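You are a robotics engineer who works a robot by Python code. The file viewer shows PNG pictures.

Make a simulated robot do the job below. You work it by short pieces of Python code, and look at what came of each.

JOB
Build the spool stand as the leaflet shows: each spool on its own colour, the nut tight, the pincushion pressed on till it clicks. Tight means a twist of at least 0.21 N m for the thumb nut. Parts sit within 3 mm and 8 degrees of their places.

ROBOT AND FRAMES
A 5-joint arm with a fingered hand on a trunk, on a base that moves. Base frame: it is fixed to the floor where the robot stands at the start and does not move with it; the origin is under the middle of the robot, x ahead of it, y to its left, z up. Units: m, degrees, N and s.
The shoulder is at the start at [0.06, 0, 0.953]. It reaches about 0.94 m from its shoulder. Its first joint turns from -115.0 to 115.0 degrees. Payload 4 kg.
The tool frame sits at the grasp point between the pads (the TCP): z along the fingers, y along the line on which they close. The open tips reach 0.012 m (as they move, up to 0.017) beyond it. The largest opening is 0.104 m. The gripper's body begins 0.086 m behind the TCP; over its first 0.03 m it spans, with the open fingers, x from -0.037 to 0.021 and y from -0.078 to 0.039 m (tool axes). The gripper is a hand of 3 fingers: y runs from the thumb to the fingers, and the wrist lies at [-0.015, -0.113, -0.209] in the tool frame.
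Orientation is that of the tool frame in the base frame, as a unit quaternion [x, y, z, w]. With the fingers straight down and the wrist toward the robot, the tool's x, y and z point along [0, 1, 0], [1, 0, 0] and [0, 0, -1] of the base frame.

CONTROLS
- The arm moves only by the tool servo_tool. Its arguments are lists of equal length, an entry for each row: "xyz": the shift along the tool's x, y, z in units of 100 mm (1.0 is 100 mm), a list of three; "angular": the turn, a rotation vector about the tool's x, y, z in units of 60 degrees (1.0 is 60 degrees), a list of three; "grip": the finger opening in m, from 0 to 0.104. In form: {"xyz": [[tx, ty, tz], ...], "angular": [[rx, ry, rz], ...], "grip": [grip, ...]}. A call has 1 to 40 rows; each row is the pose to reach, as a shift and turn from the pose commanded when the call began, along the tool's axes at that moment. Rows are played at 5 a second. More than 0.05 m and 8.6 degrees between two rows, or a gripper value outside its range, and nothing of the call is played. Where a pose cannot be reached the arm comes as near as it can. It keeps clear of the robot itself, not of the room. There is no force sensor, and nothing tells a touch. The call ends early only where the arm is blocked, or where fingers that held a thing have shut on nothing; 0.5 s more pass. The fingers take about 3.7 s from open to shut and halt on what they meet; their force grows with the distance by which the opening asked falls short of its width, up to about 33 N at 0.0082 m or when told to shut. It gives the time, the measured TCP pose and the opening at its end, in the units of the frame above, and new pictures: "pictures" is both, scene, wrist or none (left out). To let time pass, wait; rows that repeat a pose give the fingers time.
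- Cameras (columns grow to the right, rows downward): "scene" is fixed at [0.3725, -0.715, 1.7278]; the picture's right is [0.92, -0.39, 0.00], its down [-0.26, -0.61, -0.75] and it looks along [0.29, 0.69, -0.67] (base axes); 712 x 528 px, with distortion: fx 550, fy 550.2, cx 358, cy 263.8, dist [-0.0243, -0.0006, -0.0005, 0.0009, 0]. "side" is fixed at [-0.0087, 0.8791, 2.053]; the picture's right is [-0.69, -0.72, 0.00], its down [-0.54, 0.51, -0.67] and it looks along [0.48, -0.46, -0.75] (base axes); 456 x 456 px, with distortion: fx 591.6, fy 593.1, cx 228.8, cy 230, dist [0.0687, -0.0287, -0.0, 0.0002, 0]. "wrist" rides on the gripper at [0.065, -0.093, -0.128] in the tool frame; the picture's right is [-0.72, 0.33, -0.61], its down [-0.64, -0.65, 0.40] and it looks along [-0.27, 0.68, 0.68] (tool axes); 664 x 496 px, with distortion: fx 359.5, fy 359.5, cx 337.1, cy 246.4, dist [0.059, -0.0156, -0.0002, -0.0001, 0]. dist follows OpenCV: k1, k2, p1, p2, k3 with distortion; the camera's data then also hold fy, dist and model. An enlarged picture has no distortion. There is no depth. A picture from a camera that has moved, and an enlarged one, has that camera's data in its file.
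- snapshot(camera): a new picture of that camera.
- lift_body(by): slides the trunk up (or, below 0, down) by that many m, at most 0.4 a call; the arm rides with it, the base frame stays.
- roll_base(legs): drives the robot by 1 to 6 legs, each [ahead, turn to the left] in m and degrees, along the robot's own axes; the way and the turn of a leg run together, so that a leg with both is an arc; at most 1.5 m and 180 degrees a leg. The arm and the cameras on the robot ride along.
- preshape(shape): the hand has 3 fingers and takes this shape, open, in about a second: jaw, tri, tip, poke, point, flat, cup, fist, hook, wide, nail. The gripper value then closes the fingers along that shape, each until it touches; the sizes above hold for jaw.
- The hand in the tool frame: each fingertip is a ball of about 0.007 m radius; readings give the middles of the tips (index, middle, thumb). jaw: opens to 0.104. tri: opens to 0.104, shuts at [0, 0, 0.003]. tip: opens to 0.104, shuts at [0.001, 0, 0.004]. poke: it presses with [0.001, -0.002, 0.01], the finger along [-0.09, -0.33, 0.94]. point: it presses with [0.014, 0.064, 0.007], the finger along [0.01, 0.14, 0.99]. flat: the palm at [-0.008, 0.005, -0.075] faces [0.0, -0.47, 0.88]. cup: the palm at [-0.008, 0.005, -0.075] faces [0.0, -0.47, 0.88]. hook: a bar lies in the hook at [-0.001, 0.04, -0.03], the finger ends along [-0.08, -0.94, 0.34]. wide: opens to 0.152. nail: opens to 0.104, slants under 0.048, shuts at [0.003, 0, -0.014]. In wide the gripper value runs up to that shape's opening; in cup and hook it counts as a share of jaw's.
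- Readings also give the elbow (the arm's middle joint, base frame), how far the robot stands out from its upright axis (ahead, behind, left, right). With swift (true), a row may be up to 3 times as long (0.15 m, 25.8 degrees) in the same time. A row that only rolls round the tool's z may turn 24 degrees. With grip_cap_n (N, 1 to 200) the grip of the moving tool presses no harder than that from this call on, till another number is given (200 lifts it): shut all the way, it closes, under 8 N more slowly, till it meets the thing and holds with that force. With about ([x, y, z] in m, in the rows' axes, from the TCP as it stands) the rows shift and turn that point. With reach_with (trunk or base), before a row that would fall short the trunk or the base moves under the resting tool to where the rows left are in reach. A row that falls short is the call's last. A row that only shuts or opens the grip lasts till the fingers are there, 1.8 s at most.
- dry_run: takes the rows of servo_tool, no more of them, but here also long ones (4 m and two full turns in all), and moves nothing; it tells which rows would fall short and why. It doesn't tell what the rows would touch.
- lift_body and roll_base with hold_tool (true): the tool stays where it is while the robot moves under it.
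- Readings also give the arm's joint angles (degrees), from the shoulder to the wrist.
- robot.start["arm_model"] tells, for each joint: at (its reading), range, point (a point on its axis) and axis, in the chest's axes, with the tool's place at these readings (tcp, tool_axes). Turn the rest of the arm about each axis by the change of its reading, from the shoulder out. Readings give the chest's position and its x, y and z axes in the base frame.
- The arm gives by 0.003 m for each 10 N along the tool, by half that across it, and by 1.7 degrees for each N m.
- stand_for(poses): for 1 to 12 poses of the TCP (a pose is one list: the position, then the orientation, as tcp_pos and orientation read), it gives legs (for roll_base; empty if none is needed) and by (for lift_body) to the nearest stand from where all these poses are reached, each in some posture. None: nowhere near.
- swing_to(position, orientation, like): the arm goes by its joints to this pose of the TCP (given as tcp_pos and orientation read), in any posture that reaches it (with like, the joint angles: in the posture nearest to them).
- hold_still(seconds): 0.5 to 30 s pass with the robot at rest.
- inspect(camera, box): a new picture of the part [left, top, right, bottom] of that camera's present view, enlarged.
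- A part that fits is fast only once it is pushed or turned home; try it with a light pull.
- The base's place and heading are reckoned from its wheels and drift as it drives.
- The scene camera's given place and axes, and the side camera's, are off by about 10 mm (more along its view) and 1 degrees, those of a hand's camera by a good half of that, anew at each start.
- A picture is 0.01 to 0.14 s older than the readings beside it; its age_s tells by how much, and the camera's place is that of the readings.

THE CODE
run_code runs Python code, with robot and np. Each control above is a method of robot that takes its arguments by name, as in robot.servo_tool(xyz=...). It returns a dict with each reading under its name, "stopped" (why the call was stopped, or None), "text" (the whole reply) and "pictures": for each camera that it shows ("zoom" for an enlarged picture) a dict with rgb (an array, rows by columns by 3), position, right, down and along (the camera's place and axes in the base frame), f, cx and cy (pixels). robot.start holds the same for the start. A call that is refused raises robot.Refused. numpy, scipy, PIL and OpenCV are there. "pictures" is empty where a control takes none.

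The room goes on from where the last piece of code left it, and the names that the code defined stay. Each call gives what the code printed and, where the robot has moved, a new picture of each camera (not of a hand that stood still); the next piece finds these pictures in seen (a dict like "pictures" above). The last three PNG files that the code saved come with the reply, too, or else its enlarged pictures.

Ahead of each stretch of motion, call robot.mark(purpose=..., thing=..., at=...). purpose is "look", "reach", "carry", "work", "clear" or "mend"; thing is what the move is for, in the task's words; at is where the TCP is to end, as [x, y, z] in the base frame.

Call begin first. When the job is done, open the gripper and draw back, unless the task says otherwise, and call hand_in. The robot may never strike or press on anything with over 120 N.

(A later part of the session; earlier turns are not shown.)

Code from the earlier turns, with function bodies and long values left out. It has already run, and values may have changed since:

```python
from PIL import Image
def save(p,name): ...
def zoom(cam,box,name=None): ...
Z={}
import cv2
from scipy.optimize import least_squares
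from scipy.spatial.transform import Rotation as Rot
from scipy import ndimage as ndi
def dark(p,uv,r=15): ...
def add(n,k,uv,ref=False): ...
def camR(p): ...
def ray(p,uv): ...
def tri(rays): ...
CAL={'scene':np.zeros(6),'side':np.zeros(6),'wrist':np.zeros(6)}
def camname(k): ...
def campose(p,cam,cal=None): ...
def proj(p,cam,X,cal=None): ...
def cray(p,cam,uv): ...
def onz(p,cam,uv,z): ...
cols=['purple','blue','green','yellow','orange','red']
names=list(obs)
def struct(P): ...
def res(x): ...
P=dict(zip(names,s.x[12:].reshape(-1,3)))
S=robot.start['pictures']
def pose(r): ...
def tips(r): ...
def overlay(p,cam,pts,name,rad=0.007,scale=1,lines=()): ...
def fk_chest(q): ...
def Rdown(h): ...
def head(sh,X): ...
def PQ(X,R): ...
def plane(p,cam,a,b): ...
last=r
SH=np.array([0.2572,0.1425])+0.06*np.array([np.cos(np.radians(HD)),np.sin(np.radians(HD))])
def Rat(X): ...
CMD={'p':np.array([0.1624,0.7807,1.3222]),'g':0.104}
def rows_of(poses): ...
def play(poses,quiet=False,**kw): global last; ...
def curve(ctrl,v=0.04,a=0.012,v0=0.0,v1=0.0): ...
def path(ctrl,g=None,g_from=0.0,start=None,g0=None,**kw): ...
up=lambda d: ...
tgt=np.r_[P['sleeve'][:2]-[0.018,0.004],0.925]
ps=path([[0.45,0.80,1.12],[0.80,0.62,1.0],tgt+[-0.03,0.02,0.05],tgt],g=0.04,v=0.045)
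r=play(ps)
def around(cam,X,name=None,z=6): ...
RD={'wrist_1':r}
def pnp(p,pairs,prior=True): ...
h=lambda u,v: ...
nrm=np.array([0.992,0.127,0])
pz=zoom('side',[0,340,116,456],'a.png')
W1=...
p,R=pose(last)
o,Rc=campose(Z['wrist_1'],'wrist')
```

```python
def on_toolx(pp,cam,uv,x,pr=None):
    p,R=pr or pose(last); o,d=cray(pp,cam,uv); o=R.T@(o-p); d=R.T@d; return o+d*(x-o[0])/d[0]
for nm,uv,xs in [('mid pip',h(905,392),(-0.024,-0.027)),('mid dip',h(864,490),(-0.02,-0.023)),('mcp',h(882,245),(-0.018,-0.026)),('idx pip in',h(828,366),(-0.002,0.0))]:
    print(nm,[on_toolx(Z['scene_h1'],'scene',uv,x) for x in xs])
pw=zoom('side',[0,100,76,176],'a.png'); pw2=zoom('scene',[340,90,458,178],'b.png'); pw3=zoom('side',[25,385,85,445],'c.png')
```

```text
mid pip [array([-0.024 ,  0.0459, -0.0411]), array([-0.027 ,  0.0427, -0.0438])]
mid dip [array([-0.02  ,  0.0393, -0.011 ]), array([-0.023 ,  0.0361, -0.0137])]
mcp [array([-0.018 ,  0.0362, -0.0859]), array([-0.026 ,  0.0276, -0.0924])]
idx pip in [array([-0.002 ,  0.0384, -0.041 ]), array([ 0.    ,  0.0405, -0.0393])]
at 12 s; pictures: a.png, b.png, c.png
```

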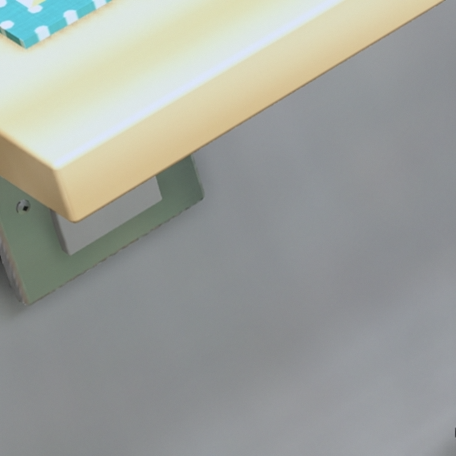

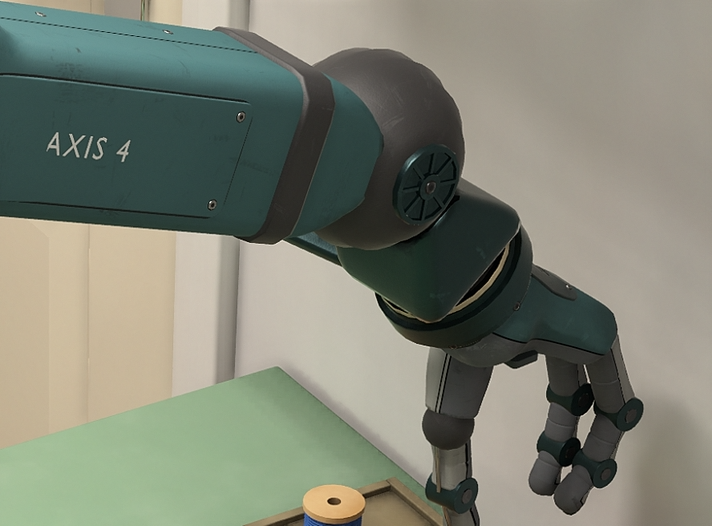

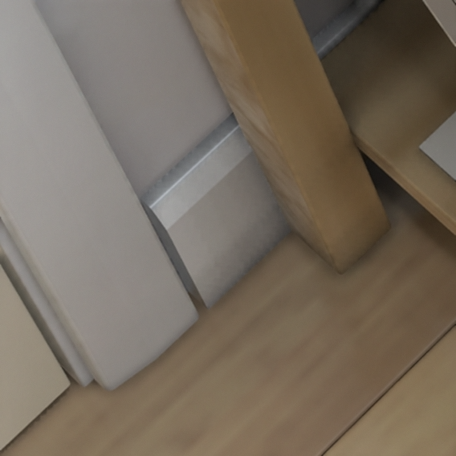

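```python
p,R=pose(last); CMD['p']=p+R@[-0.001,-0.0003,-0.0005]; CMD['R']=Rat(CMD['p']); CMD['lean']=0.0
Rx=lambda a: Rot.from_rotvec([np.radians(a),0,0]).as_matrix()
Ry=lambda a: Rot.from_rotvec([0,np.radians(a),0]).as_matrix()
def Rl(X,lean): return Rat(X)@Rx(-lean)
def path(ctrl,g=None,g_from=0.0,lean=None,prev=None,l_from=0.0,l_to=1.0,**kw):
    p0,R0,g0=prev[-1] if prev else (CMD['p'],CMD['R'],CMD['g'])
    l0=np.degrees(np.arcsin(R0[2,1])); lean=l0 if lean is None else lean
    X=curve([p0]+list(ctrl),**kw); n=len(X); out=[]
    for i,x in enumerate(X):
        s=np.clip(((i+1)/n-l_from)/(l_to-l_from),0,1)
        out.append((x,Rl(x,l0+(lean-l0)*s),g0 if (g is None or i<g_from*n) else g))
    return (prev or [])+out
def tcp_for(X,off,lean=0):
    t=np.array(X,float)
    for i in range(3): t=X-Rl(t,lean)@np.array(off)
    return t
OFF=np.array([-0.002,0.0,0.003])
t=tcp_for(P['sleeve']-up(0.013),OFF,7)
robot.mark(purpose='reach',thing='sleeve',at=t.tolist())
r=play(path([t+up(0.04),t+up(0.022),t],g=0.031,lean=7,l_to=0.5,v=0.015,a=0.006)); print(r['fingertips'])
def look(tag,X,zs=6,zd=6,zw=2.5,show=True):
    Z['scene_'+tag]=around('scene',X,'a.png' if show else None,z=zs); Z['side_'+tag]=around('side',X,'b.png' if show else None,z=zd)
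    Z['wrist_f'+tag]=robot.snapshot(camera='wrist')['pictures']['wrist']
    Z['wrist_'+tag]=around('wrist',X,'c.png' if show else None,z=zw); RD[tag]=(dict(CMD),last)
look('s1',t)
```

```text
t 13.6 cmd [1.0662 0.3766 0.8644] err mm [ 1.7 -0.3  0.7] deg [0.05 0.06 0.01] gap 0.0304 q [19.3, 63.0, 0.0, 55.2, 0.0, 17.8, 0.0] chest z 1.0732 stopped None
[[0.0065, 0.0221, 0.0037], [-0.0108, 0.0227, 0.004], [-0.0005, -0.0246, 0.0033]]
at 14 s; pictures: scene, wrist, side, a.png, b.png, c.png
```

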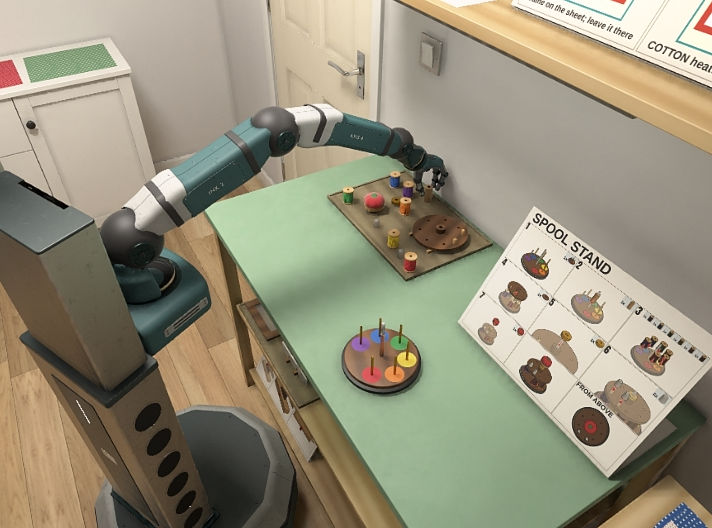

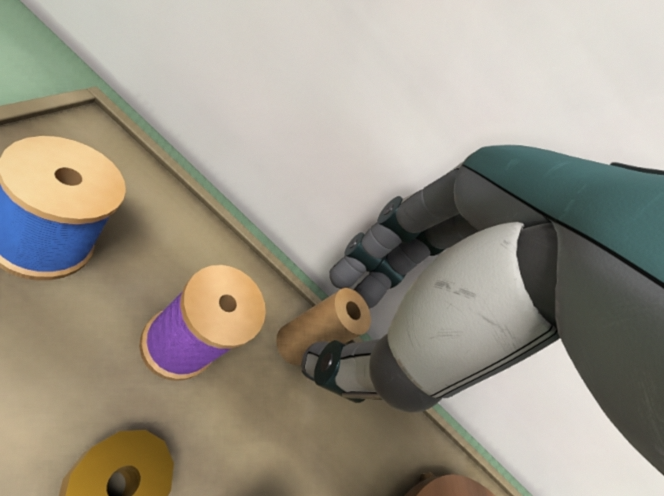

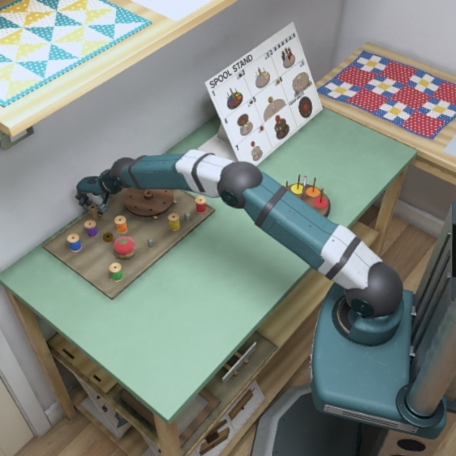

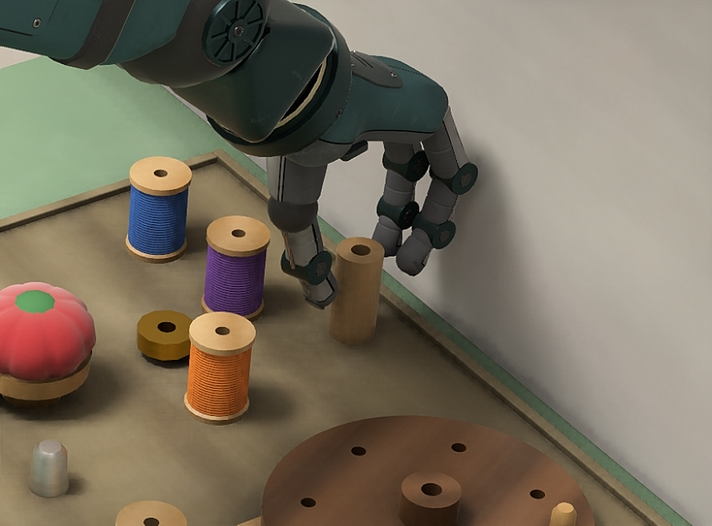

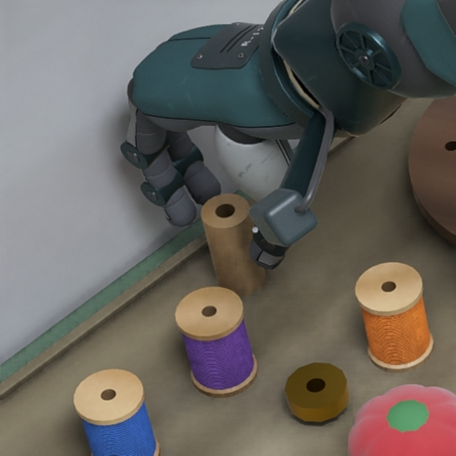

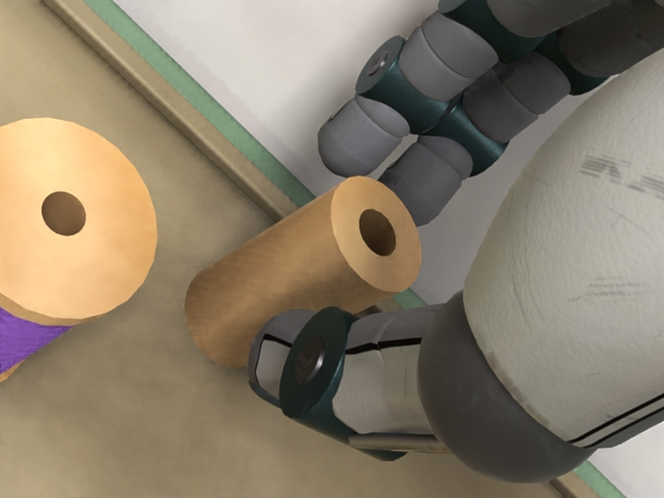

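```python
p1,R1=pose(RD['wrist_1']); p1=p1+R1@[-0.001,-0.0003,-0.0005]; R1=Rat(p1)
o,Rc=campose(Z['wrist_1'],'wrist'); WC=[R1.T@(o-p1),R1.T@Rc]
c2=pnp(Z['wrist_fs1'],[('blue',(68,176)),('purple',(227,303)),('sleeve',(353,310.5)),('nut',(123,481.5))])
o,Rc=campose(Z['wrist_fs1'],'wrist',{'wrist':c2}); print(WC[0],CMD['R'].T@(o-CMD['p']),np.degrees(Rot.from_matrix(WC[1].T@CMD['R'].T@Rc).as_rotvec()))
def grip(g,cap=None,n=1):
    kw={} if cap is None else {'grip_cap_n':cap}
    r=play([(CMD['p'],CMD['R'],g)]*n,**kw); print(r['fingertips']); return r
grip(0.0,10)
look('s2',CMD['p'])
```

```text
pnp [-0.0015 -0.      0.0009 -0.0188 -0.0033  0.0013] [ 0.1  0.   0.   0.1 -0.  -0.3 -0.1  0.1]
[ 0.0673 -0.0934 -0.1268] [ 0.0664 -0.0903 -0.1282] [-0.5791 -0.3351 -0.4618]
t 14.9 cmd [1.0662 0.3766 0.8644] err mm [ 1.8 -0.2  0.9] deg [0.05 0.06 0.01] gap 0.013 q [19.3, 63.0, 0.0, 55.1, 0.0, 17.9, 0.0] chest z 1.0732 stopped None
[[0.0057, 0.0122, 0.0035], [-0.0107, 0.0129, 0.0041], [-0.0001, -0.0158, 0.0033]]
at 15 s; pictures: scene, wrist, side, a.png, b.png, c.png
```

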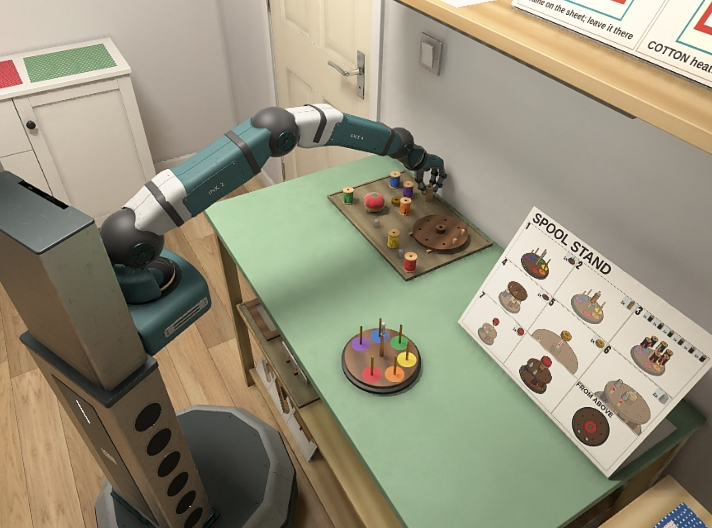

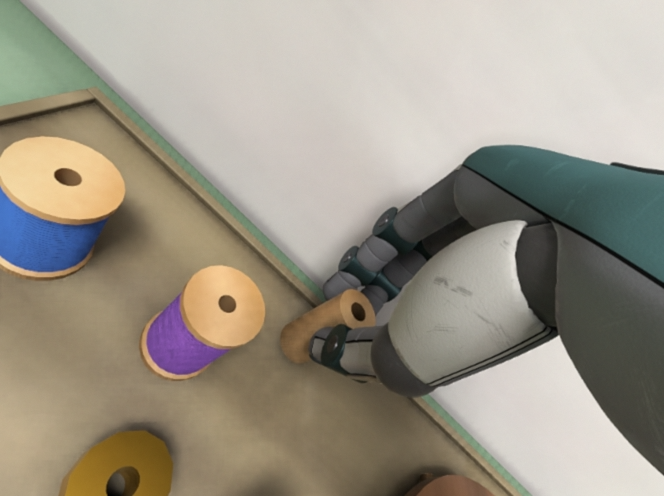

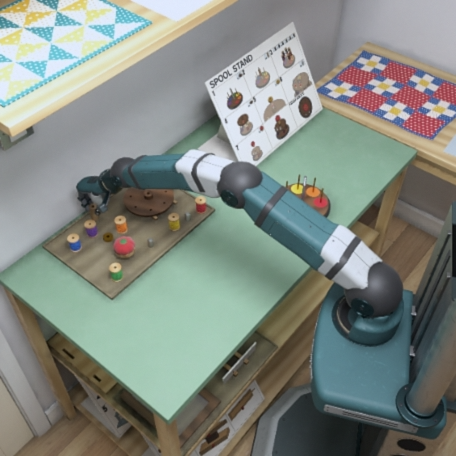

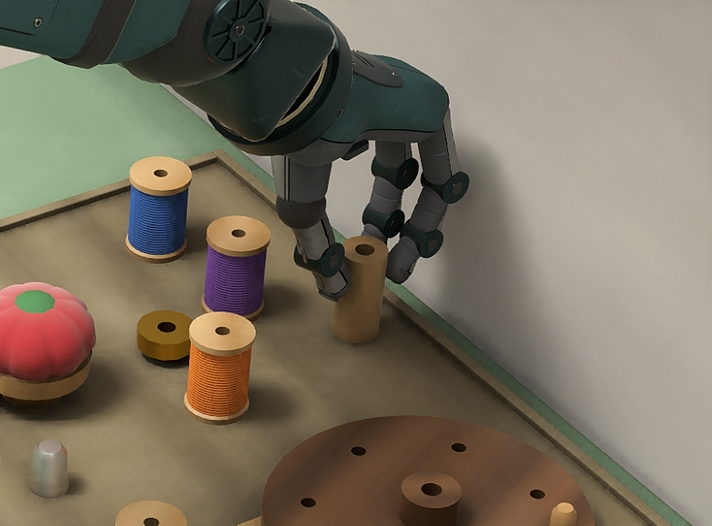

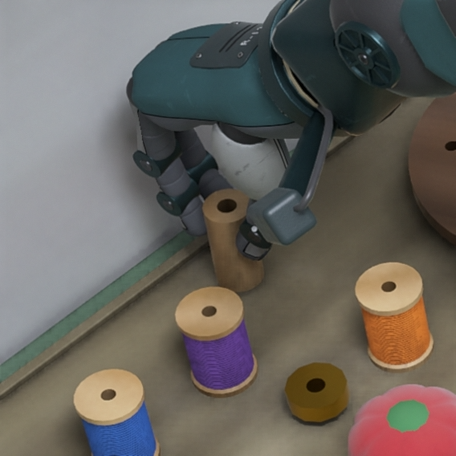

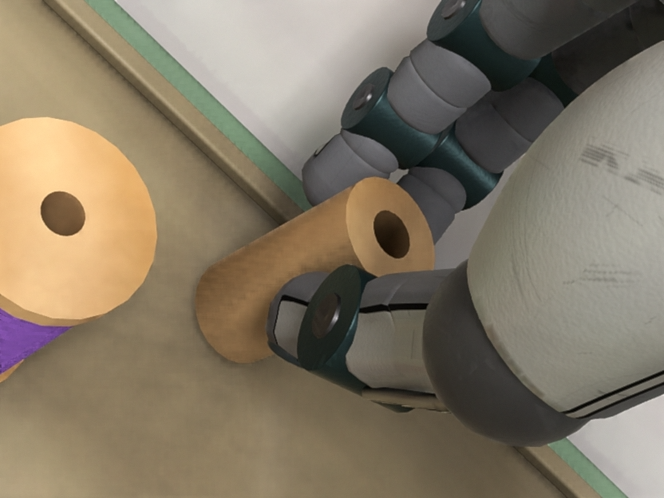

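```python
def held_top(tag,l):
    x,e=tri([cray(Z[c+'_'+tag],c,dark(Z[c+'_'+tag],u)[0]) for c,u in l]); print('top',x,np.round(e,4)); return x
x=held_top('s2',[('scene',(365,249)),('side',(228,205))])
off_top=CMD['R'].T@(x-CMD['p']); print(off_top)
t=tcp_for(P['post']+up(0.046+0.010),off_top,7)
robot.mark(purpose='carry',thing='sleeve',at=(t-up(0.105)).tolist())
p0=CMD['p']
play(path([p0+[-0.003,0,0.07],p0+[-0.05,-0.05,0.15],t+[0.06,0.08,0.035],t]))
look('s3',P['post']+up(0.015),zw=1.6)
```

```text
top [1.0679 0.3728 0.8757] [0.0001 0.0001]
[-0.0041  0.0022 -0.0111]
t 19.6 cmd [ 0.7085 -0.0825  0.9846] err mm [1.5 0.7 0.3] deg [-0.18 -0.14 -0.1 ] gap 0.0128 q [67.4, 5.0, 0.0, 131.1, 0.0, -0.1, 0.1] chest z 1.0732 stopped None
at 20 s; pictures: scene, wrist, side, a.png, b.png, c.png
```

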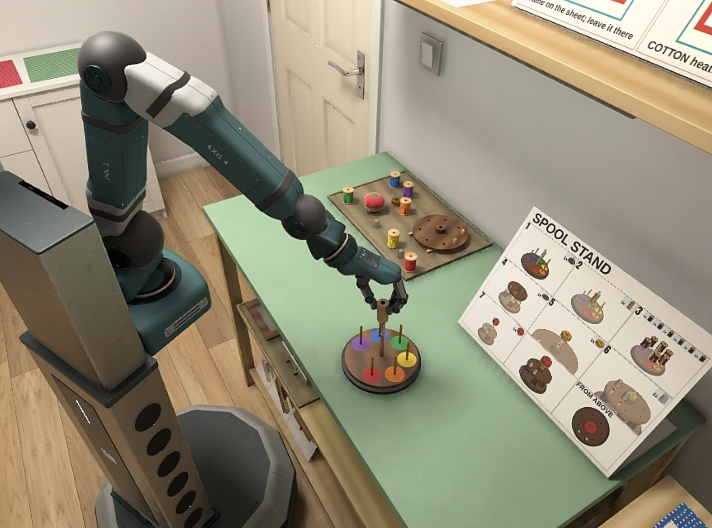

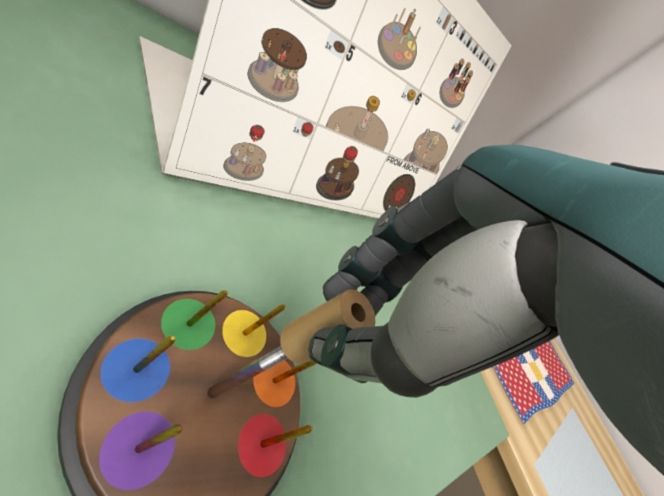

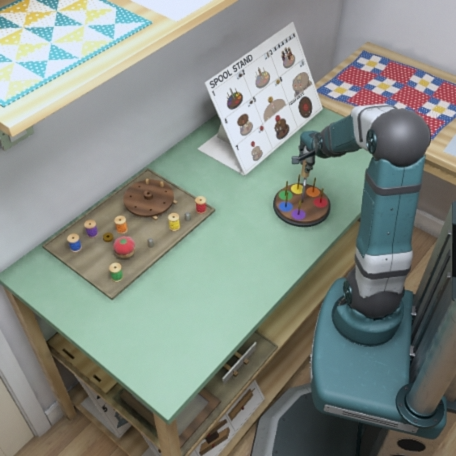

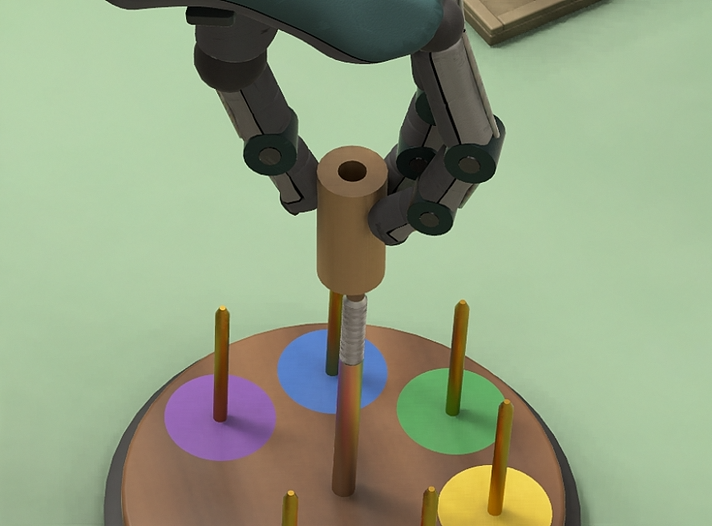

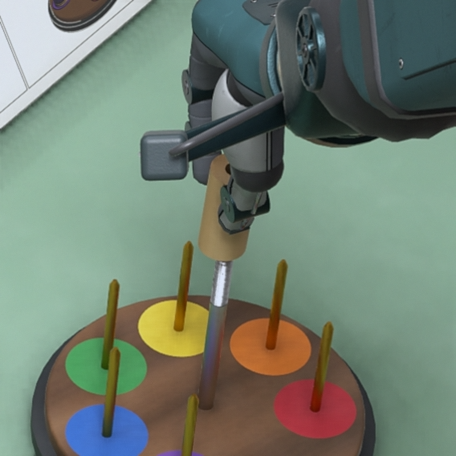

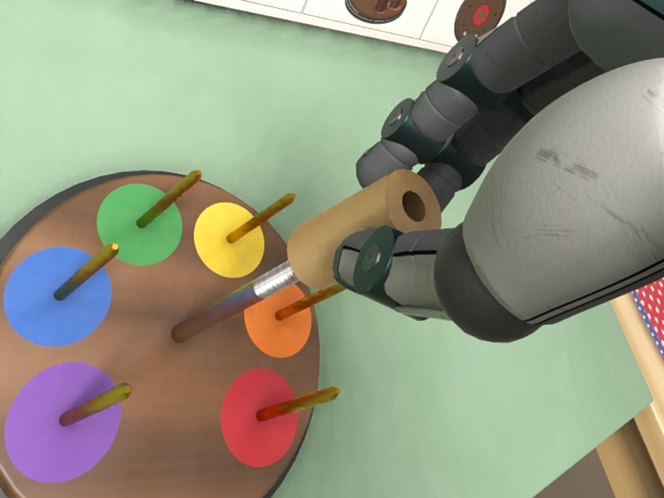

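```python
def basis(a):
    a=a/np.linalg.norm(a); u=np.cross([0,1,0],a); u/=np.linalg.norm(u); return u,np.cross(a,u),a
def circ(c,r,a=np.array([0,0,1.]),th=None):
    u,v,a=basis(a); th=np.linspace(0,2*np.pi,49) if th is None else th
    return np.array(c)+r*(np.outer(np.cos(th),u)+np.outer(np.sin(th),v))
def find_edges(img,uv,n,w):
    s=np.arange(-w-1,w+1.01,0.25); Q=uv[:,None,:]+s[None,:,None]*n[:,None,:]
    V=np.stack([ndi.map_coordinates(img[...,c].astype(float),[Q[...,1],Q[...,0]],order=1,mode='nearest') for c in range(3)],-1)
    G=np.linalg.norm(ndi.gaussian_filter1d(V,3,axis=1,order=1),axis=2)*4
    G[:,:4]=0;G[:,-4:]=0; i=G.argmax(1); g=G.max(1)
    H,W=img.shape[:2]
    ok=(g>7)&(i>4)&(i<len(s)-5)&(uv[:,0]>3)&(uv[:,0]<W-4)&(uv[:,1]>3)&(uv[:,1]<H-4)
    return uv+s[i][:,None]*n,ok
def edgefit(x0,curves,ws=(8,5,3,2,2),prior=None):
    # curves(x) -> list of (picture, pixel polyline)
    x=np.array(x0,float)
    for w in ws:
        T=[]
        for p,uv in curves(x):
            d=np.gradient(uv,axis=0); n=np.stack([-d[:,1],d[:,0]],1); n/=np.linalg.norm(n,axis=1)[:,None]
            q,ok=find_edges(p['rgb'],uv,n,w); T.append((q,n,ok))
        def f(x):
            r=np.concatenate([((uv-q)*n).sum(1)[ok] for (p,uv),(q,n,ok) in zip(curves(x),T)])
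            return r if prior is None else np.r_[r,(x-x0)/prior]
        s=least_squares(f,x,x_scale=0.001,loss='cauchy',f_scale=max(0.4,w/4)); x=s.x
    print('edgefit n',len(s.fun),'inl',(abs(s.fun)<0.7).sum(),'med',np.median(abs(s.fun)).round(2))
    return x
def cyl_curves(top,a,parts,o):
    u,v,a=basis(a); d=o-top; ph=np.arctan2(d@v,d@u); D=np.hypot(d@u,d@v); L=[]
    for kind,*q in parts:
        if kind=='full': L.append(circ(top-a*q[1],q[0],a))
        else:
            hf=np.arccos(q[0]/D)
            if kind=='front': L.append(circ(top-a*q[1],q[0],a,ph+np.linspace(-hf,hf,30)))
            if kind=='side':
                for s in (-1,1):
                    e=circ(top,q[0],a,np.array([ph+s*hf]))[0]; L.append(e-np.outer(np.linspace(q[1],q[2],20),a))
    return L
def fitcyl(keys,top0,parts,a0=(0,0),ws=(8,5,3,2,2),draw=True,crop=110,mid=0.02):
    def curves(x):
        a=np.array([x[3],x[4],1.]); return [(Z[k],proj(Z[k],camname(k),L)) for k in keys for L in cyl_curves(x[:3],a,parts,campose(Z[k],camname(k))[0])]
    x=edgefit(np.r_[top0,a0],curves,ws,prior=np.array([.01,.01,.01,.2,.2])); a=np.array([x[3],x[4],1.]); a/=np.linalg.norm(a)
    if draw:
        ims=[]
        for k in keys:
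            c=camname(k); im=overlay(Z[k],c,[],None,scale=2,lines=cyl_curves(x[:3],a,parts,campose(Z[k],c)[0]))
            uv=(proj(Z[k],c,x[:3]-a*mid)*2).astype(int); ims.append(np.array(Image.fromarray(im).crop((uv[0]-2*crop,uv[1]-2*crop,uv[0]+2*crop,uv[1]+2*crop))))
        Image.fromarray(np.hstack(ims)).save('fit.png')
    return x[:3],a
# refine disc centres and radius
for c in cols:
    x=edgefit(np.r_[P['ft_'+c],0.0195],lambda x:[(Z[k],proj(Z[k],camname(k),circ(x[:3],x[3]))) for k in('scene_base','side_base')],ws=(4,3,2)); print(c,x,P['ft_'+c]); P['ft_'+c]=x[:3]; RDISC=x[3]
# sleeve and spool sizes
def sized(n,keys,mk,s0):
    x=edgefit(np.r_[P[n],s0],lambda x:[(Z[k],proj(Z[k],camname(k),L)) for k in keys for L in cyl_curves(x[:3],np.array([0,0,1.]),mk(x[3:]),campose(Z[k],camname(k))[0])],ws=(4,3,2,2)); print(n,np.round(x,5)); return mk(x[3:])
SLV=sized('sleeve',['scene_parts','side_h1b'],lambda s:[('full',s[0],0),('full',s[1],0),('side',s[0],0.002,s[2]-0.002),('front',s[0],s[2])],[0.011,0.0046,0.046])
for n,k in (('green',['scene_parts','side_parts']),('yellow',['scene_plate','side_parts2'])):
    SPL=sized(n,k,lambda s:[('full',s[0],0),('full',s[1],0),('side',s[3],0.008,s[2]-0.008),('front',s[0],s[2]),('front',s[0],s[4])],[0.0155,0.0034,0.042,0.0145,0.0035])
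```

```text
edgefit n 95 inl 95 med 0.02
purple [ 0.6802 -0.0418  0.8427  0.0195] [ 0.6801 -0.0421  0.8426]
edgefit n 90 inl 88 med 0.22
blue [ 0.7251 -0.038   0.8427  0.0195] [ 0.7253 -0.038   0.8426]
edgefit n 88 inl 85 med 0.24
green [ 0.7561 -0.0707  0.8427  0.0195] [ 0.7561 -0.0709  0.8426]
edgefit n 89 inl 82 med 0.24
yellow [ 0.7497 -0.1154  0.8427  0.0195] [ 0.7498 -0.1156  0.8426]
edgefit n 95 inl 94 med 0.24
orange [ 0.7109 -0.1383  0.8427  0.0195] [ 0.711  -0.1385  0.8426]
edgefit n 94 inl 94 med 0.07
red [ 0.6688 -0.1222  0.8427  0.0195] [ 0.6689 -0.1224  0.8426]
edgefit n 298 inl 286 med 0.01
sleeve [1.0671 0.3748 0.8744 0.011  0.0044 0.046 ]
code20:34: RuntimeWarning: invalid value encountered in arccos
  hf=np.arccos(q[0]/D)
edgefit n 375 inl 354 med 0.01
green [0.8576 0.4526 0.8704 0.0149 0.0032 0.042  0.0138 0.0031]
edgefit n 373 inl 347 med 0.01
yellow [0.8902 0.2343 0.8703 0.0149 0.0033 0.042  0.0139 0.003 ]
at 20 s; pictures: none, as the robot has not moved
```

```python
def campose(p,cam,cal=None):
    if cam=='wrist' and cal is None and 'pose' in p: return p['pose']
    c=(cal or CAL)[cam]; R=camR(p)
    return np.array(p['position'])+R@c[:3], R@Rot.from_rotvec(c[3:]).as_matrix()
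def wristfit(tag,lines,ws=(10,6,4,2,2),draw=False,init=None):
    c=RD[tag][0]; p=Z['wrist_'+tag]; pf=Z['wrist_f'+tag]
    o0,R0=init or (c['p']+c['R']@WC[0],c['R']@WC[1])
    def curves(x):
        p['pose']=pf['pose']=(o0+x[:3],R0@Rot.from_rotvec(x[3:]).as_matrix())
        return [(q,proj(q,'wrist',L)) for L in lines for q in (p,pf)]
    x=edgefit(np.zeros(6),curves,ws,prior=np.array([.004]*3+[.015]*3)); curves(x)
    print('wrist shift mm',(x[:3]*1000).round(1),'deg',np.degrees(x[3:]).round(2))
    if draw: overlay(p,'wrist',[],'w.png',scale=2,lines=lines)
def rod(tag,top,r,z0,z1): 
    c=RD[tag][0]; return cyl_curves(top,np.array([0,0,1.]),[('side',r,z0,z1)],c['p']+c['R']@WC[0])
L=[circ(P['ft_'+c],0.0195) for c in cols]
for c in cols: L+=rod('s3',P['tip_'+c],0.0025,0.005,0.05)
wristfit('s3',L,draw=True)
top,a=fitcyl(['scene_s3','side_s3','wrist_s3'],tri([cray(Z['scene_s3'],'scene',(352,171)),cray(Z['wrist_s3'],'wrist',(413,205))])[0],SLV,ws=(10,6,4,2,2))
bot=top-a*0.046; print('top',top,'axis',a,'bot',bot,'bot-post',bot-P['post'], 'tool',CMD['R'].T@(top-CMD['p']),Rat(CMD['p']).T@a)
x=edgefit(np.r_[P['post'][:2],0.004],lambda x:[(Z[k],proj(Z[k],camname(k),l)) for k in ('scene_s3','side_s3','wrist_s3') for l in cyl_curves(np.r_[x[:2],0.94],np.array([0,0,1.]),[('side',x[2],0.005,0.09)],campose(Z[k],camname(k))[0])],ws=(3,2,2)); print('post',x)
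```

```text
edgefit n 1038 inl 911 med 0.25
wrist shift mm [-2.3  2.  -0.7] deg [ 0.26  0.17 -0.16]
edgefit n 402 inl 311 med 0.25
top [ 0.7046 -0.083   0.9947] axis [-0.037  -0.0047  0.9993] bot [ 0.7063 -0.0828  0.9487] bot-post [-0.0005  0.0036  0.0088] tool [-0.0026 -0.0017 -0.0103] [-0.0249 -0.0278 -0.9993]
edgefit n 100 inl 81 med 0.25
post [ 0.7065 -0.0864  0.004 ]
at 20 s; pictures: w.png, fit.png
```

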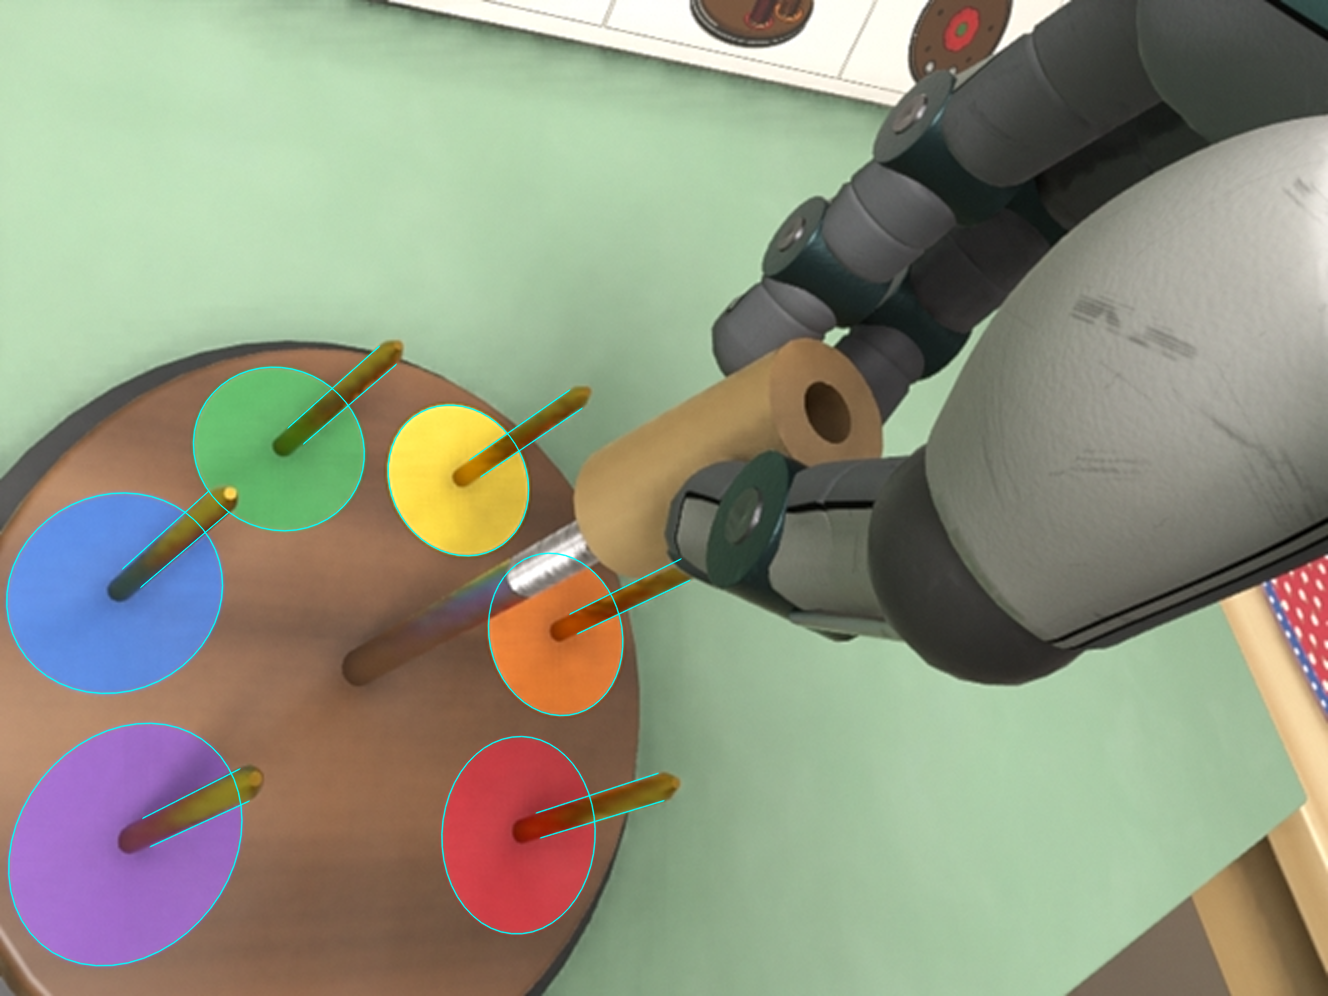

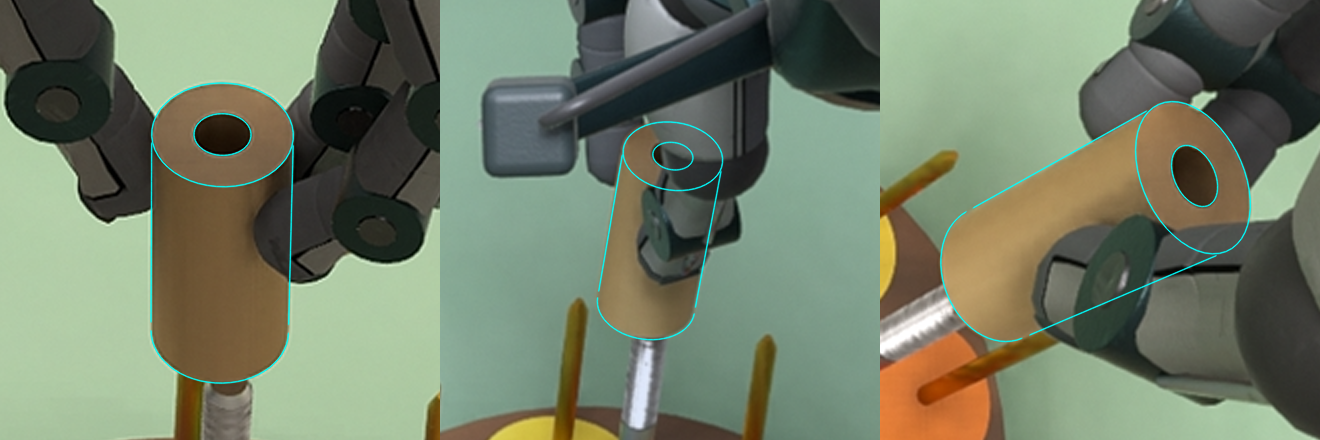

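```python
P['post']=np.array([0.7066,-0.0864,0.9399])
WT=np.array([-0.0151,-0.1135,-0.2092]); AT=np.array([0,0.6019,0.7986])
Rz=lambda a: Rot.from_rotvec([0,0,np.radians(a)]).as_matrix()
def feas(R,X,off):
    for i in range(25):
        p=X-R@off; W=p+R@WT; a=R@AT
        # a point of the roll axis near the tool
        Q=W+a*0.2; d=Q[:2]-SH
        e=(np.degrees(np.arctan2(d[1],d[0])-np.arctan2(a[1],a[0]))+180)%360-180
        R=Rz(e)@R
    return X-R@off,R
def align(a,b=np.array([0,0,1.])):
    c=np.cross(a,b); s=np.linalg.norm(c)
    return np.eye(3) if s<1e-9 else Rot.from_rotvec(c/s*np.arctan2(s,a@b)).as_matrix()
def line(p1,R1,n,g=None,prev=None):
    p0,R0,g0=prev[-1] if prev else (CMD['p'],CMD['R'],CMD['g']); rv=Rot.from_matrix(R0.T@R1).as_rotvec()
    return (prev or [])+[(p0+(p1-p0)*s,R0@Rot.from_rotvec(rv*s).as_matrix(),g0 if g is None else g) for s in np.linspace(0,1,n+1)[1:]]
def aim(bot,a,X):
    off=CMD['R'].T@(bot-CMD['p']); return feas(align(a)@CMD['R'],np.array(X),off)
p1,R1=aim(bot,a,P['post']+up(0.002))
play(line(p1,R1,3))
look('s4',P['post']+up(0.015),zw=1.6,show=False)
def baselines(tag,cs=cols):
    L=[circ(P['ft_'+c],0.0195) for c in cs]
    for c in cs: L+=rod(tag,P['tip_'+c],0.0025,0.005,0.05)
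    return L
wristfit('s4',baselines('s4'))
top,a=fitcyl(['scene_s4','side_s4','wrist_s4'],P['post']+up(0.048),SLV,ws=(6,4,2,2)); bot=top-a*0.046; print(a,bot-P['post'])
```

```text
t 20.5 cmd [ 0.7101 -0.0859  0.9777] err mm [ 2.1 -0.5  0.5] deg [-0.09  0.02 -0.17] gap 0.0128 q [67.4, 6.6, 0.0, 129.6, 0.0, 1.3, -1.9] chest z 1.0718 stopped None
edgefit n 1008 inl 875 med 0.25
wrist shift mm [-2.2  2.3 -0.5] deg [ 0.29  0.15 -0.04]
edgefit n 424 inl 302 med 0.47
[-0.0001  0.0035  1.    ] [0.0001 0.0009 0.0027]
at 21 s; pictures: scene, wrist, side, fit.png
```

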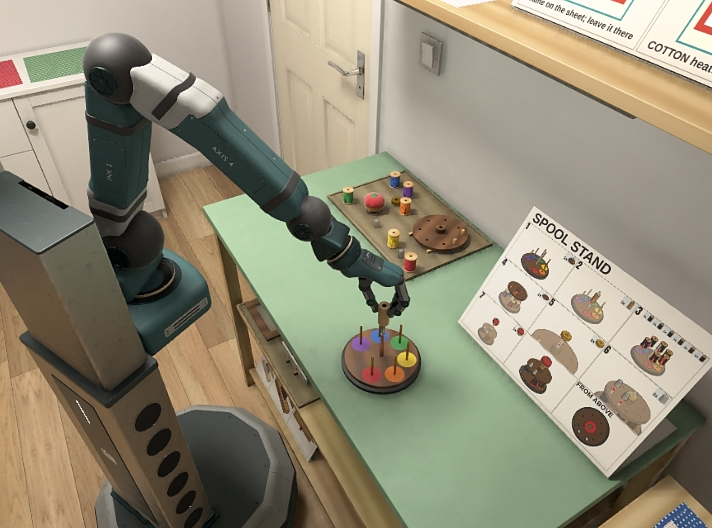

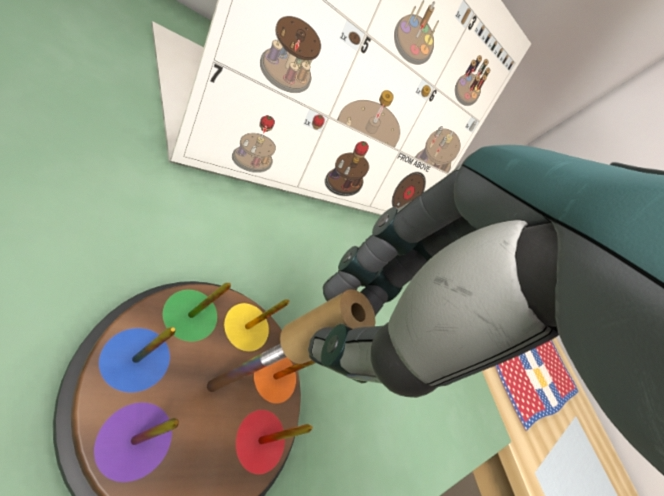

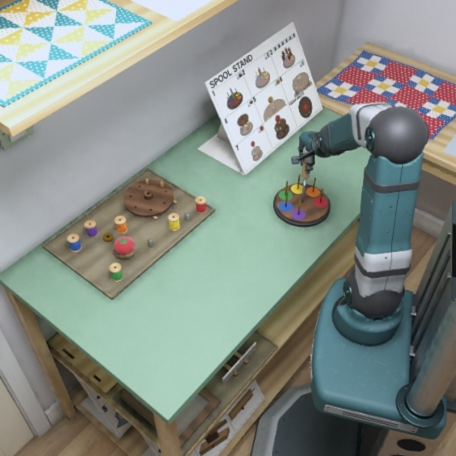

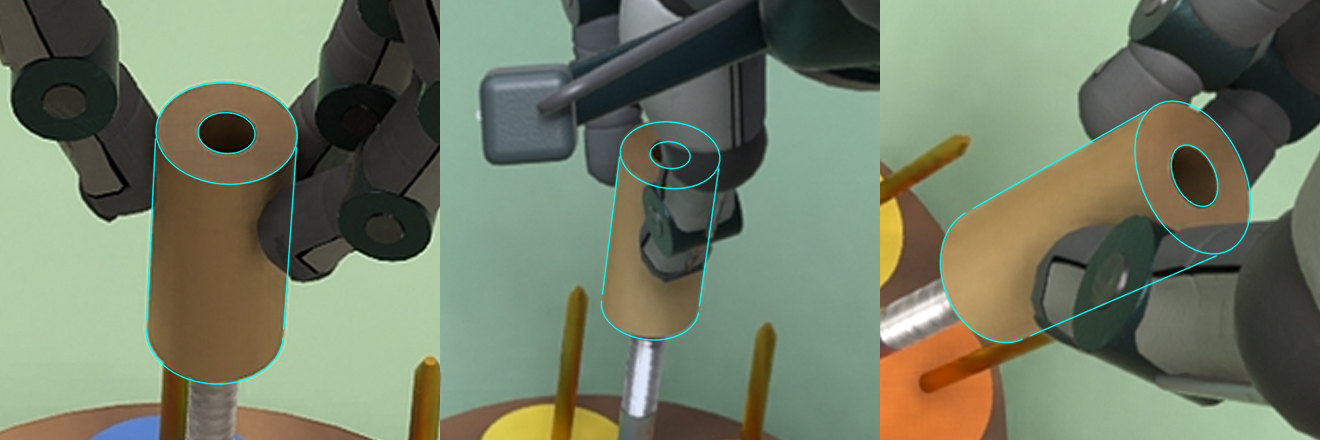

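```python
def wsnap(): return robot.snapshot(camera='wrist')['pictures']['wrist']
def slip(ref,uv,r=13,cur=None):
    cur=cur or wsnap(); u,v=int(uv[0]),int(uv[1])
    T=ref['rgb'][v-r:v+r+1,u-r:u+r+1]; m=25
    M=cv2.matchTemplate(np.ascontiguousarray(cur['rgb'][v-r-m:v+r+m+1,u-r-m:u+r+m+1]),np.ascontiguousarray(T),cv2.TM_CCOEFF_NORMED)
    j,i=np.unravel_index(M.argmax(),M.shape); print('slip px',i-m,j-m,round(float(M.max()),2)); return np.hypot(i-m,j-m)
def steps(ds,g=None,prev=None):
    p0,R0,g0=prev[-1] if prev else (CMD['p'],CMD['R'],CMD['g'])
    return (prev or [])+[(p0+np.array(d),R0,g0 if g is None else g) for d in ds]
e=np.r_[(P['post']-bot)[:2],0]; uv=proj(Z['wrist_fs4'],'wrist',top)
zend=CMD['p'][2]-(bot[2]-0.8427)+0.001
play(steps([e,e-up(0.002),e-up(0.005),e-up(0.009)]))
if slip(Z['wrist_fs4'],uv)<3:
    d=zend-CMD['p'][2]
    play(steps(curve([[0,0,0],[0,0,d]],v=0.014,a=0.005))); slip(Z['wrist_fs4'],uv)
look('s5',P['post']-up(0.04),zw=1.6)
```

```text
t 21.7 cmd [ 0.71   -0.0868  0.9687] err mm [ 1.7 -1.3  1.4] deg [-0.24  0.05  0.09] gap 0.0128 q [67.6, 7.6, 0.0, 129.9, 0.0, -0.2, -2.0] chest z 1.0718 stopped None
slip px 0 0 1.0
t 24.1 cmd [ 0.71   -0.0868  0.8788] err mm [ 0.8 -0.4  0.2] deg [-0.13 -0.14 -0.02] gap 0.0126 q [67.7, 20.8, 0.0, 132.3, 0.0, -15.7, -2.1] chest z 1.0719 stopped None
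slip px -19 20 0.43
at 24 s; pictures: scene, wrist, side, a.png, b.png, c.png
```

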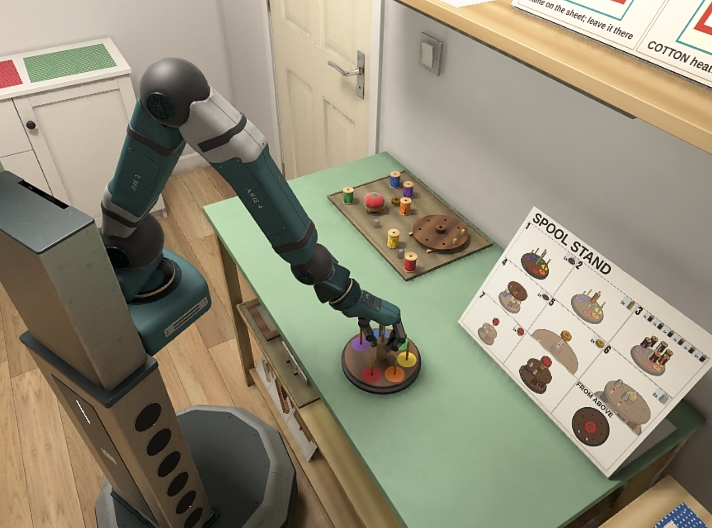

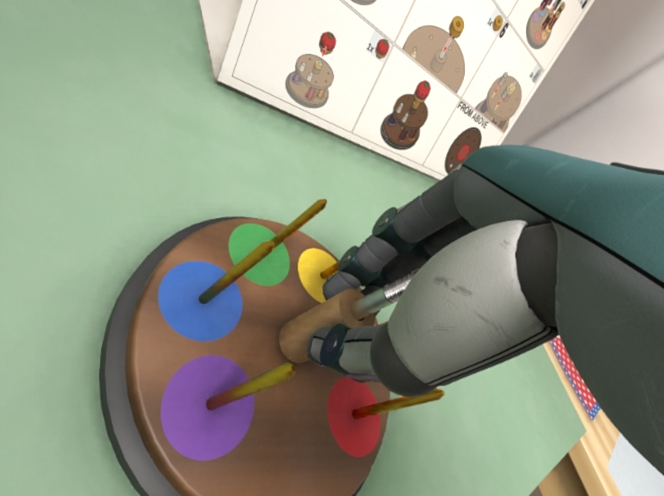

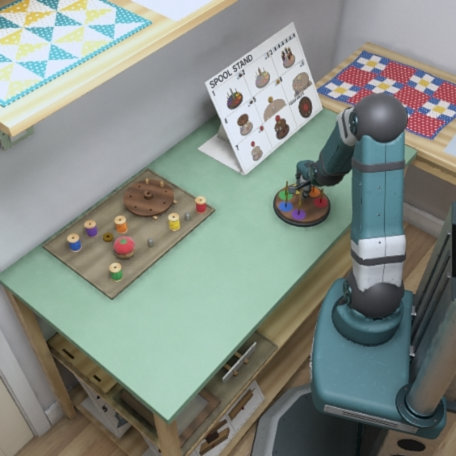

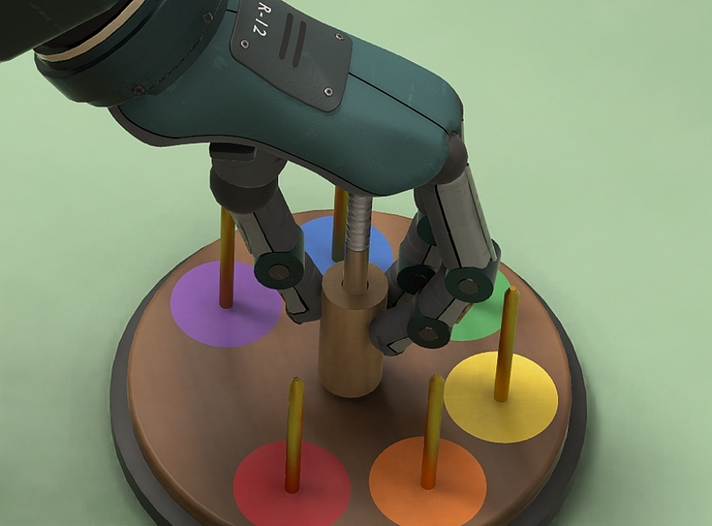

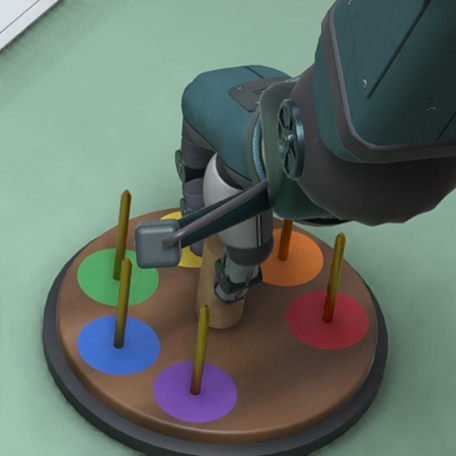

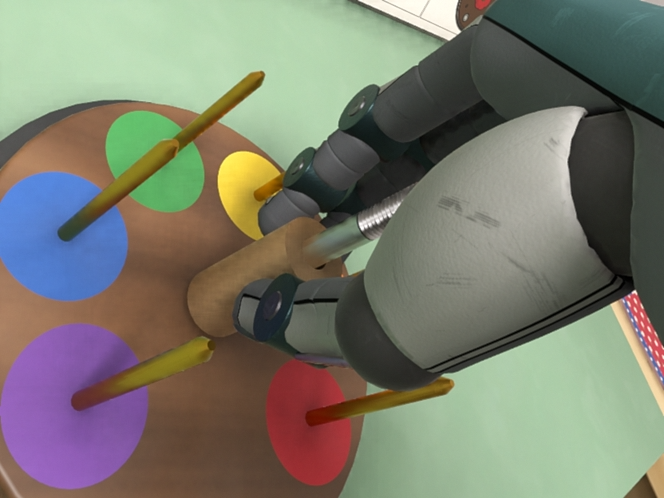

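```python
def Rg(lean,gam,X,off=OFF): return feas(Rat(X)@Rx(-lean)@Ry(gam),np.array(X,float),off)
def handpts(g):
    d=(g-0.028)/2
    ch=[[(0,-0.0235-d,0.003,.0075),(-0.001,-0.033-d*.7,-0.019,.009),(0,-0.039-d*.25,-0.044,.009),(0,-0.041-d*.2,-0.055,.012),(0,-0.036,-0.09,.016)],
        [(0.0065,0.021+d,0.003,.007),(0.004,0.032+d*.85,-0.010,.009),(0.006,0.038+d*.55,-0.037,.0095),(0.012,0.03,-0.08,.01)],
        [(-0.011,0.0215+d,0.004,.007),(-0.014,0.033+d*.85,-0.011,.009),(-0.017,0.041+d*.55,-0.041,.0095),(-0.015,0.03,-0.085,.01)]]
    return np.vstack([np.linspace(a,b,7) for c in ch for a,b in zip(c[:-1],c[1:])])
def clear(p,R,g,obst):
    H=handpts(g); X=p+H[:,:3]@R.T; m=1
    for c,r,zt in obst:
        dr=np.hypot(*(X[:,:2]-c[:2]).T)-r; dz=X[:,2]-zt
        d=np.where((dr>0)&(dz>0),np.hypot(dr,dz),np.maximum(dr,dz))-H[:,3]; m=min(m,d.min())
    return m
def obst_for(c,placed):
    return [(P['post'],.004,.94),(P['post'],.011,.8887)]+[(P['ft_'+k],.0025,.8995) for k in cols if k!=c]+[(P['ft_'+k],.015,.8847) for k in placed]
def best(c,placed,depth=0.013,g=0.031):
    out=[]
    for lean in range(-12,13,3):
        for gam in range(-20,21,5):
            p,R=Rg(lean,gam,P['ft_'+c]+up(0.042-depth))
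            for drop in np.arange(0,0.04,0.002):
                cl=min(clear(p+up(drop+u),R,g,obst_for(c,placed)) for u in (0,.01,.02))
                if cl>0.003: break
            out.append((round(drop*1000+lean**2*.06+gam**2*.02,1),lean,gam,round(drop*1000),round(cl*1000,1)))
    return sorted(out)[:3]
for c,pl in [('purple',[]),('purple',['blue']),('blue',[]),('blue',['purple']),('blue',['green']),('green',[]),('green',['blue']),('green',['yellow']),('yellow',['green']),('yellow',['green','orange']),('orange',['yellow']),('orange',['red']),('orange',['red','yellow']),('red',[]),('red',['orange'])]:
    print(c,pl,[tuple(float(v) for v in b) for b in best(c,pl)])
```

```text
purple [] [(8.7, 6.0, -5.0, 6.0, 3.4), (9.0, 3.0, -5.0, 8.0, 3.3), (9.4, 9.0, -5.0, 4.0, 3.6)]
purple ['blue'] [(18.2, 6.0, 20.0, 8.0, 3.3), (18.7, 6.0, 15.0, 12.0, 3.1), (18.9, 9.0, 10.0, 12.0, 3.7)]
blue [] [(2.0, 0.0, -10.0, 0.0, 3.7), (2.5, -3.0, -10.0, 0.0, 4.1), (2.5, 3.0, -10.0, 0.0, 3.4)]
blue ['purple'] [(6.9, 9.0, 10.0, 0.0, 3.9), (10.2, 6.0, 10.0, 6.0, 3.2), (10.6, 12.0, 10.0, 0.0, 5.0)]
blue ['green'] [(10.2, -6.0, -20.0, 0.0, 3.2), (12.9, -9.0, -20.0, 0.0, 4.3), (16.6, -12.0, -20.0, 0.0, 5.6)]
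green [] [(0.5, -3.0, 0.0, 0.0, 3.6), (0.5, 0.0, -5.0, 0.0, 3.8), (1.0, -3.0, -5.0, 0.0, 5.2)]
green ['blue'] [(9.4, -9.0, -15.0, 0.0, 3.5), (10.2, -6.0, -20.0, 0.0, 3.6), (10.7, -6.0, -15.0, 4.0, 3.1)]
green ['yellow'] [(0.5, -3.0, 0.0, 0.0, 3.6), (0.5, 0.0, -5.0, 0.0, 3.8), (1.0, -3.0, -5.0, 0.0, 5.2)]
yellow ['green'] [(4.9, -9.0, 0.0, 0.0, 4.4), (5.4, -9.0, -5.0, 0.0, 3.6), (5.4, -9.0, 5.0, 0.0, 4.3)]
yellow ['green', 'orange'] [(4.9, -9.0, 0.0, 0.0, 4.4), (5.4, -9.0, -5.0, 0.0, 3.6), (5.4, -9.0, 5.0, 0.0, 4.3)]
orange ['yellow'] [(0.0, 0.0, 0.0, 0.0, 5.8), (0.5, -3.0, 0.0, 0.0, 6.5), (0.5, 0.0, -5.0, 0.0, 3.8)]
orange ['red'] [(4.2, -6.0, 10.0, 0.0, 3.2), (5.0, -3.0, 15.0, 0.0, 3.9), (6.5, -3.0, 10.0, 4.0, 3.3)]
orange ['red', 'yellow'] [(4.2, -6.0, 10.0, 0.0, 3.2), (5.0, -3.0, 15.0, 0.0, 3.9), (6.5, -3.0, 10.0, 4.0, 3.3)]
red [] [(0.5, 0.0, 5.0, 0.0, 4.8), (1.0, -3.0, 5.0, 0.0, 4.8), (1.0, 3.0, 5.0, 0.0, 5.0)]
red ['orange'] [(8.0, 0.0, 20.0, 0.0, 4.2), (8.5, -3.0, 20.0, 0.0, 4.7), (8.5, 3.0, 20.0, 0.0, 3.8)]
at 24 s; pictures: none, as the robot has not moved
```

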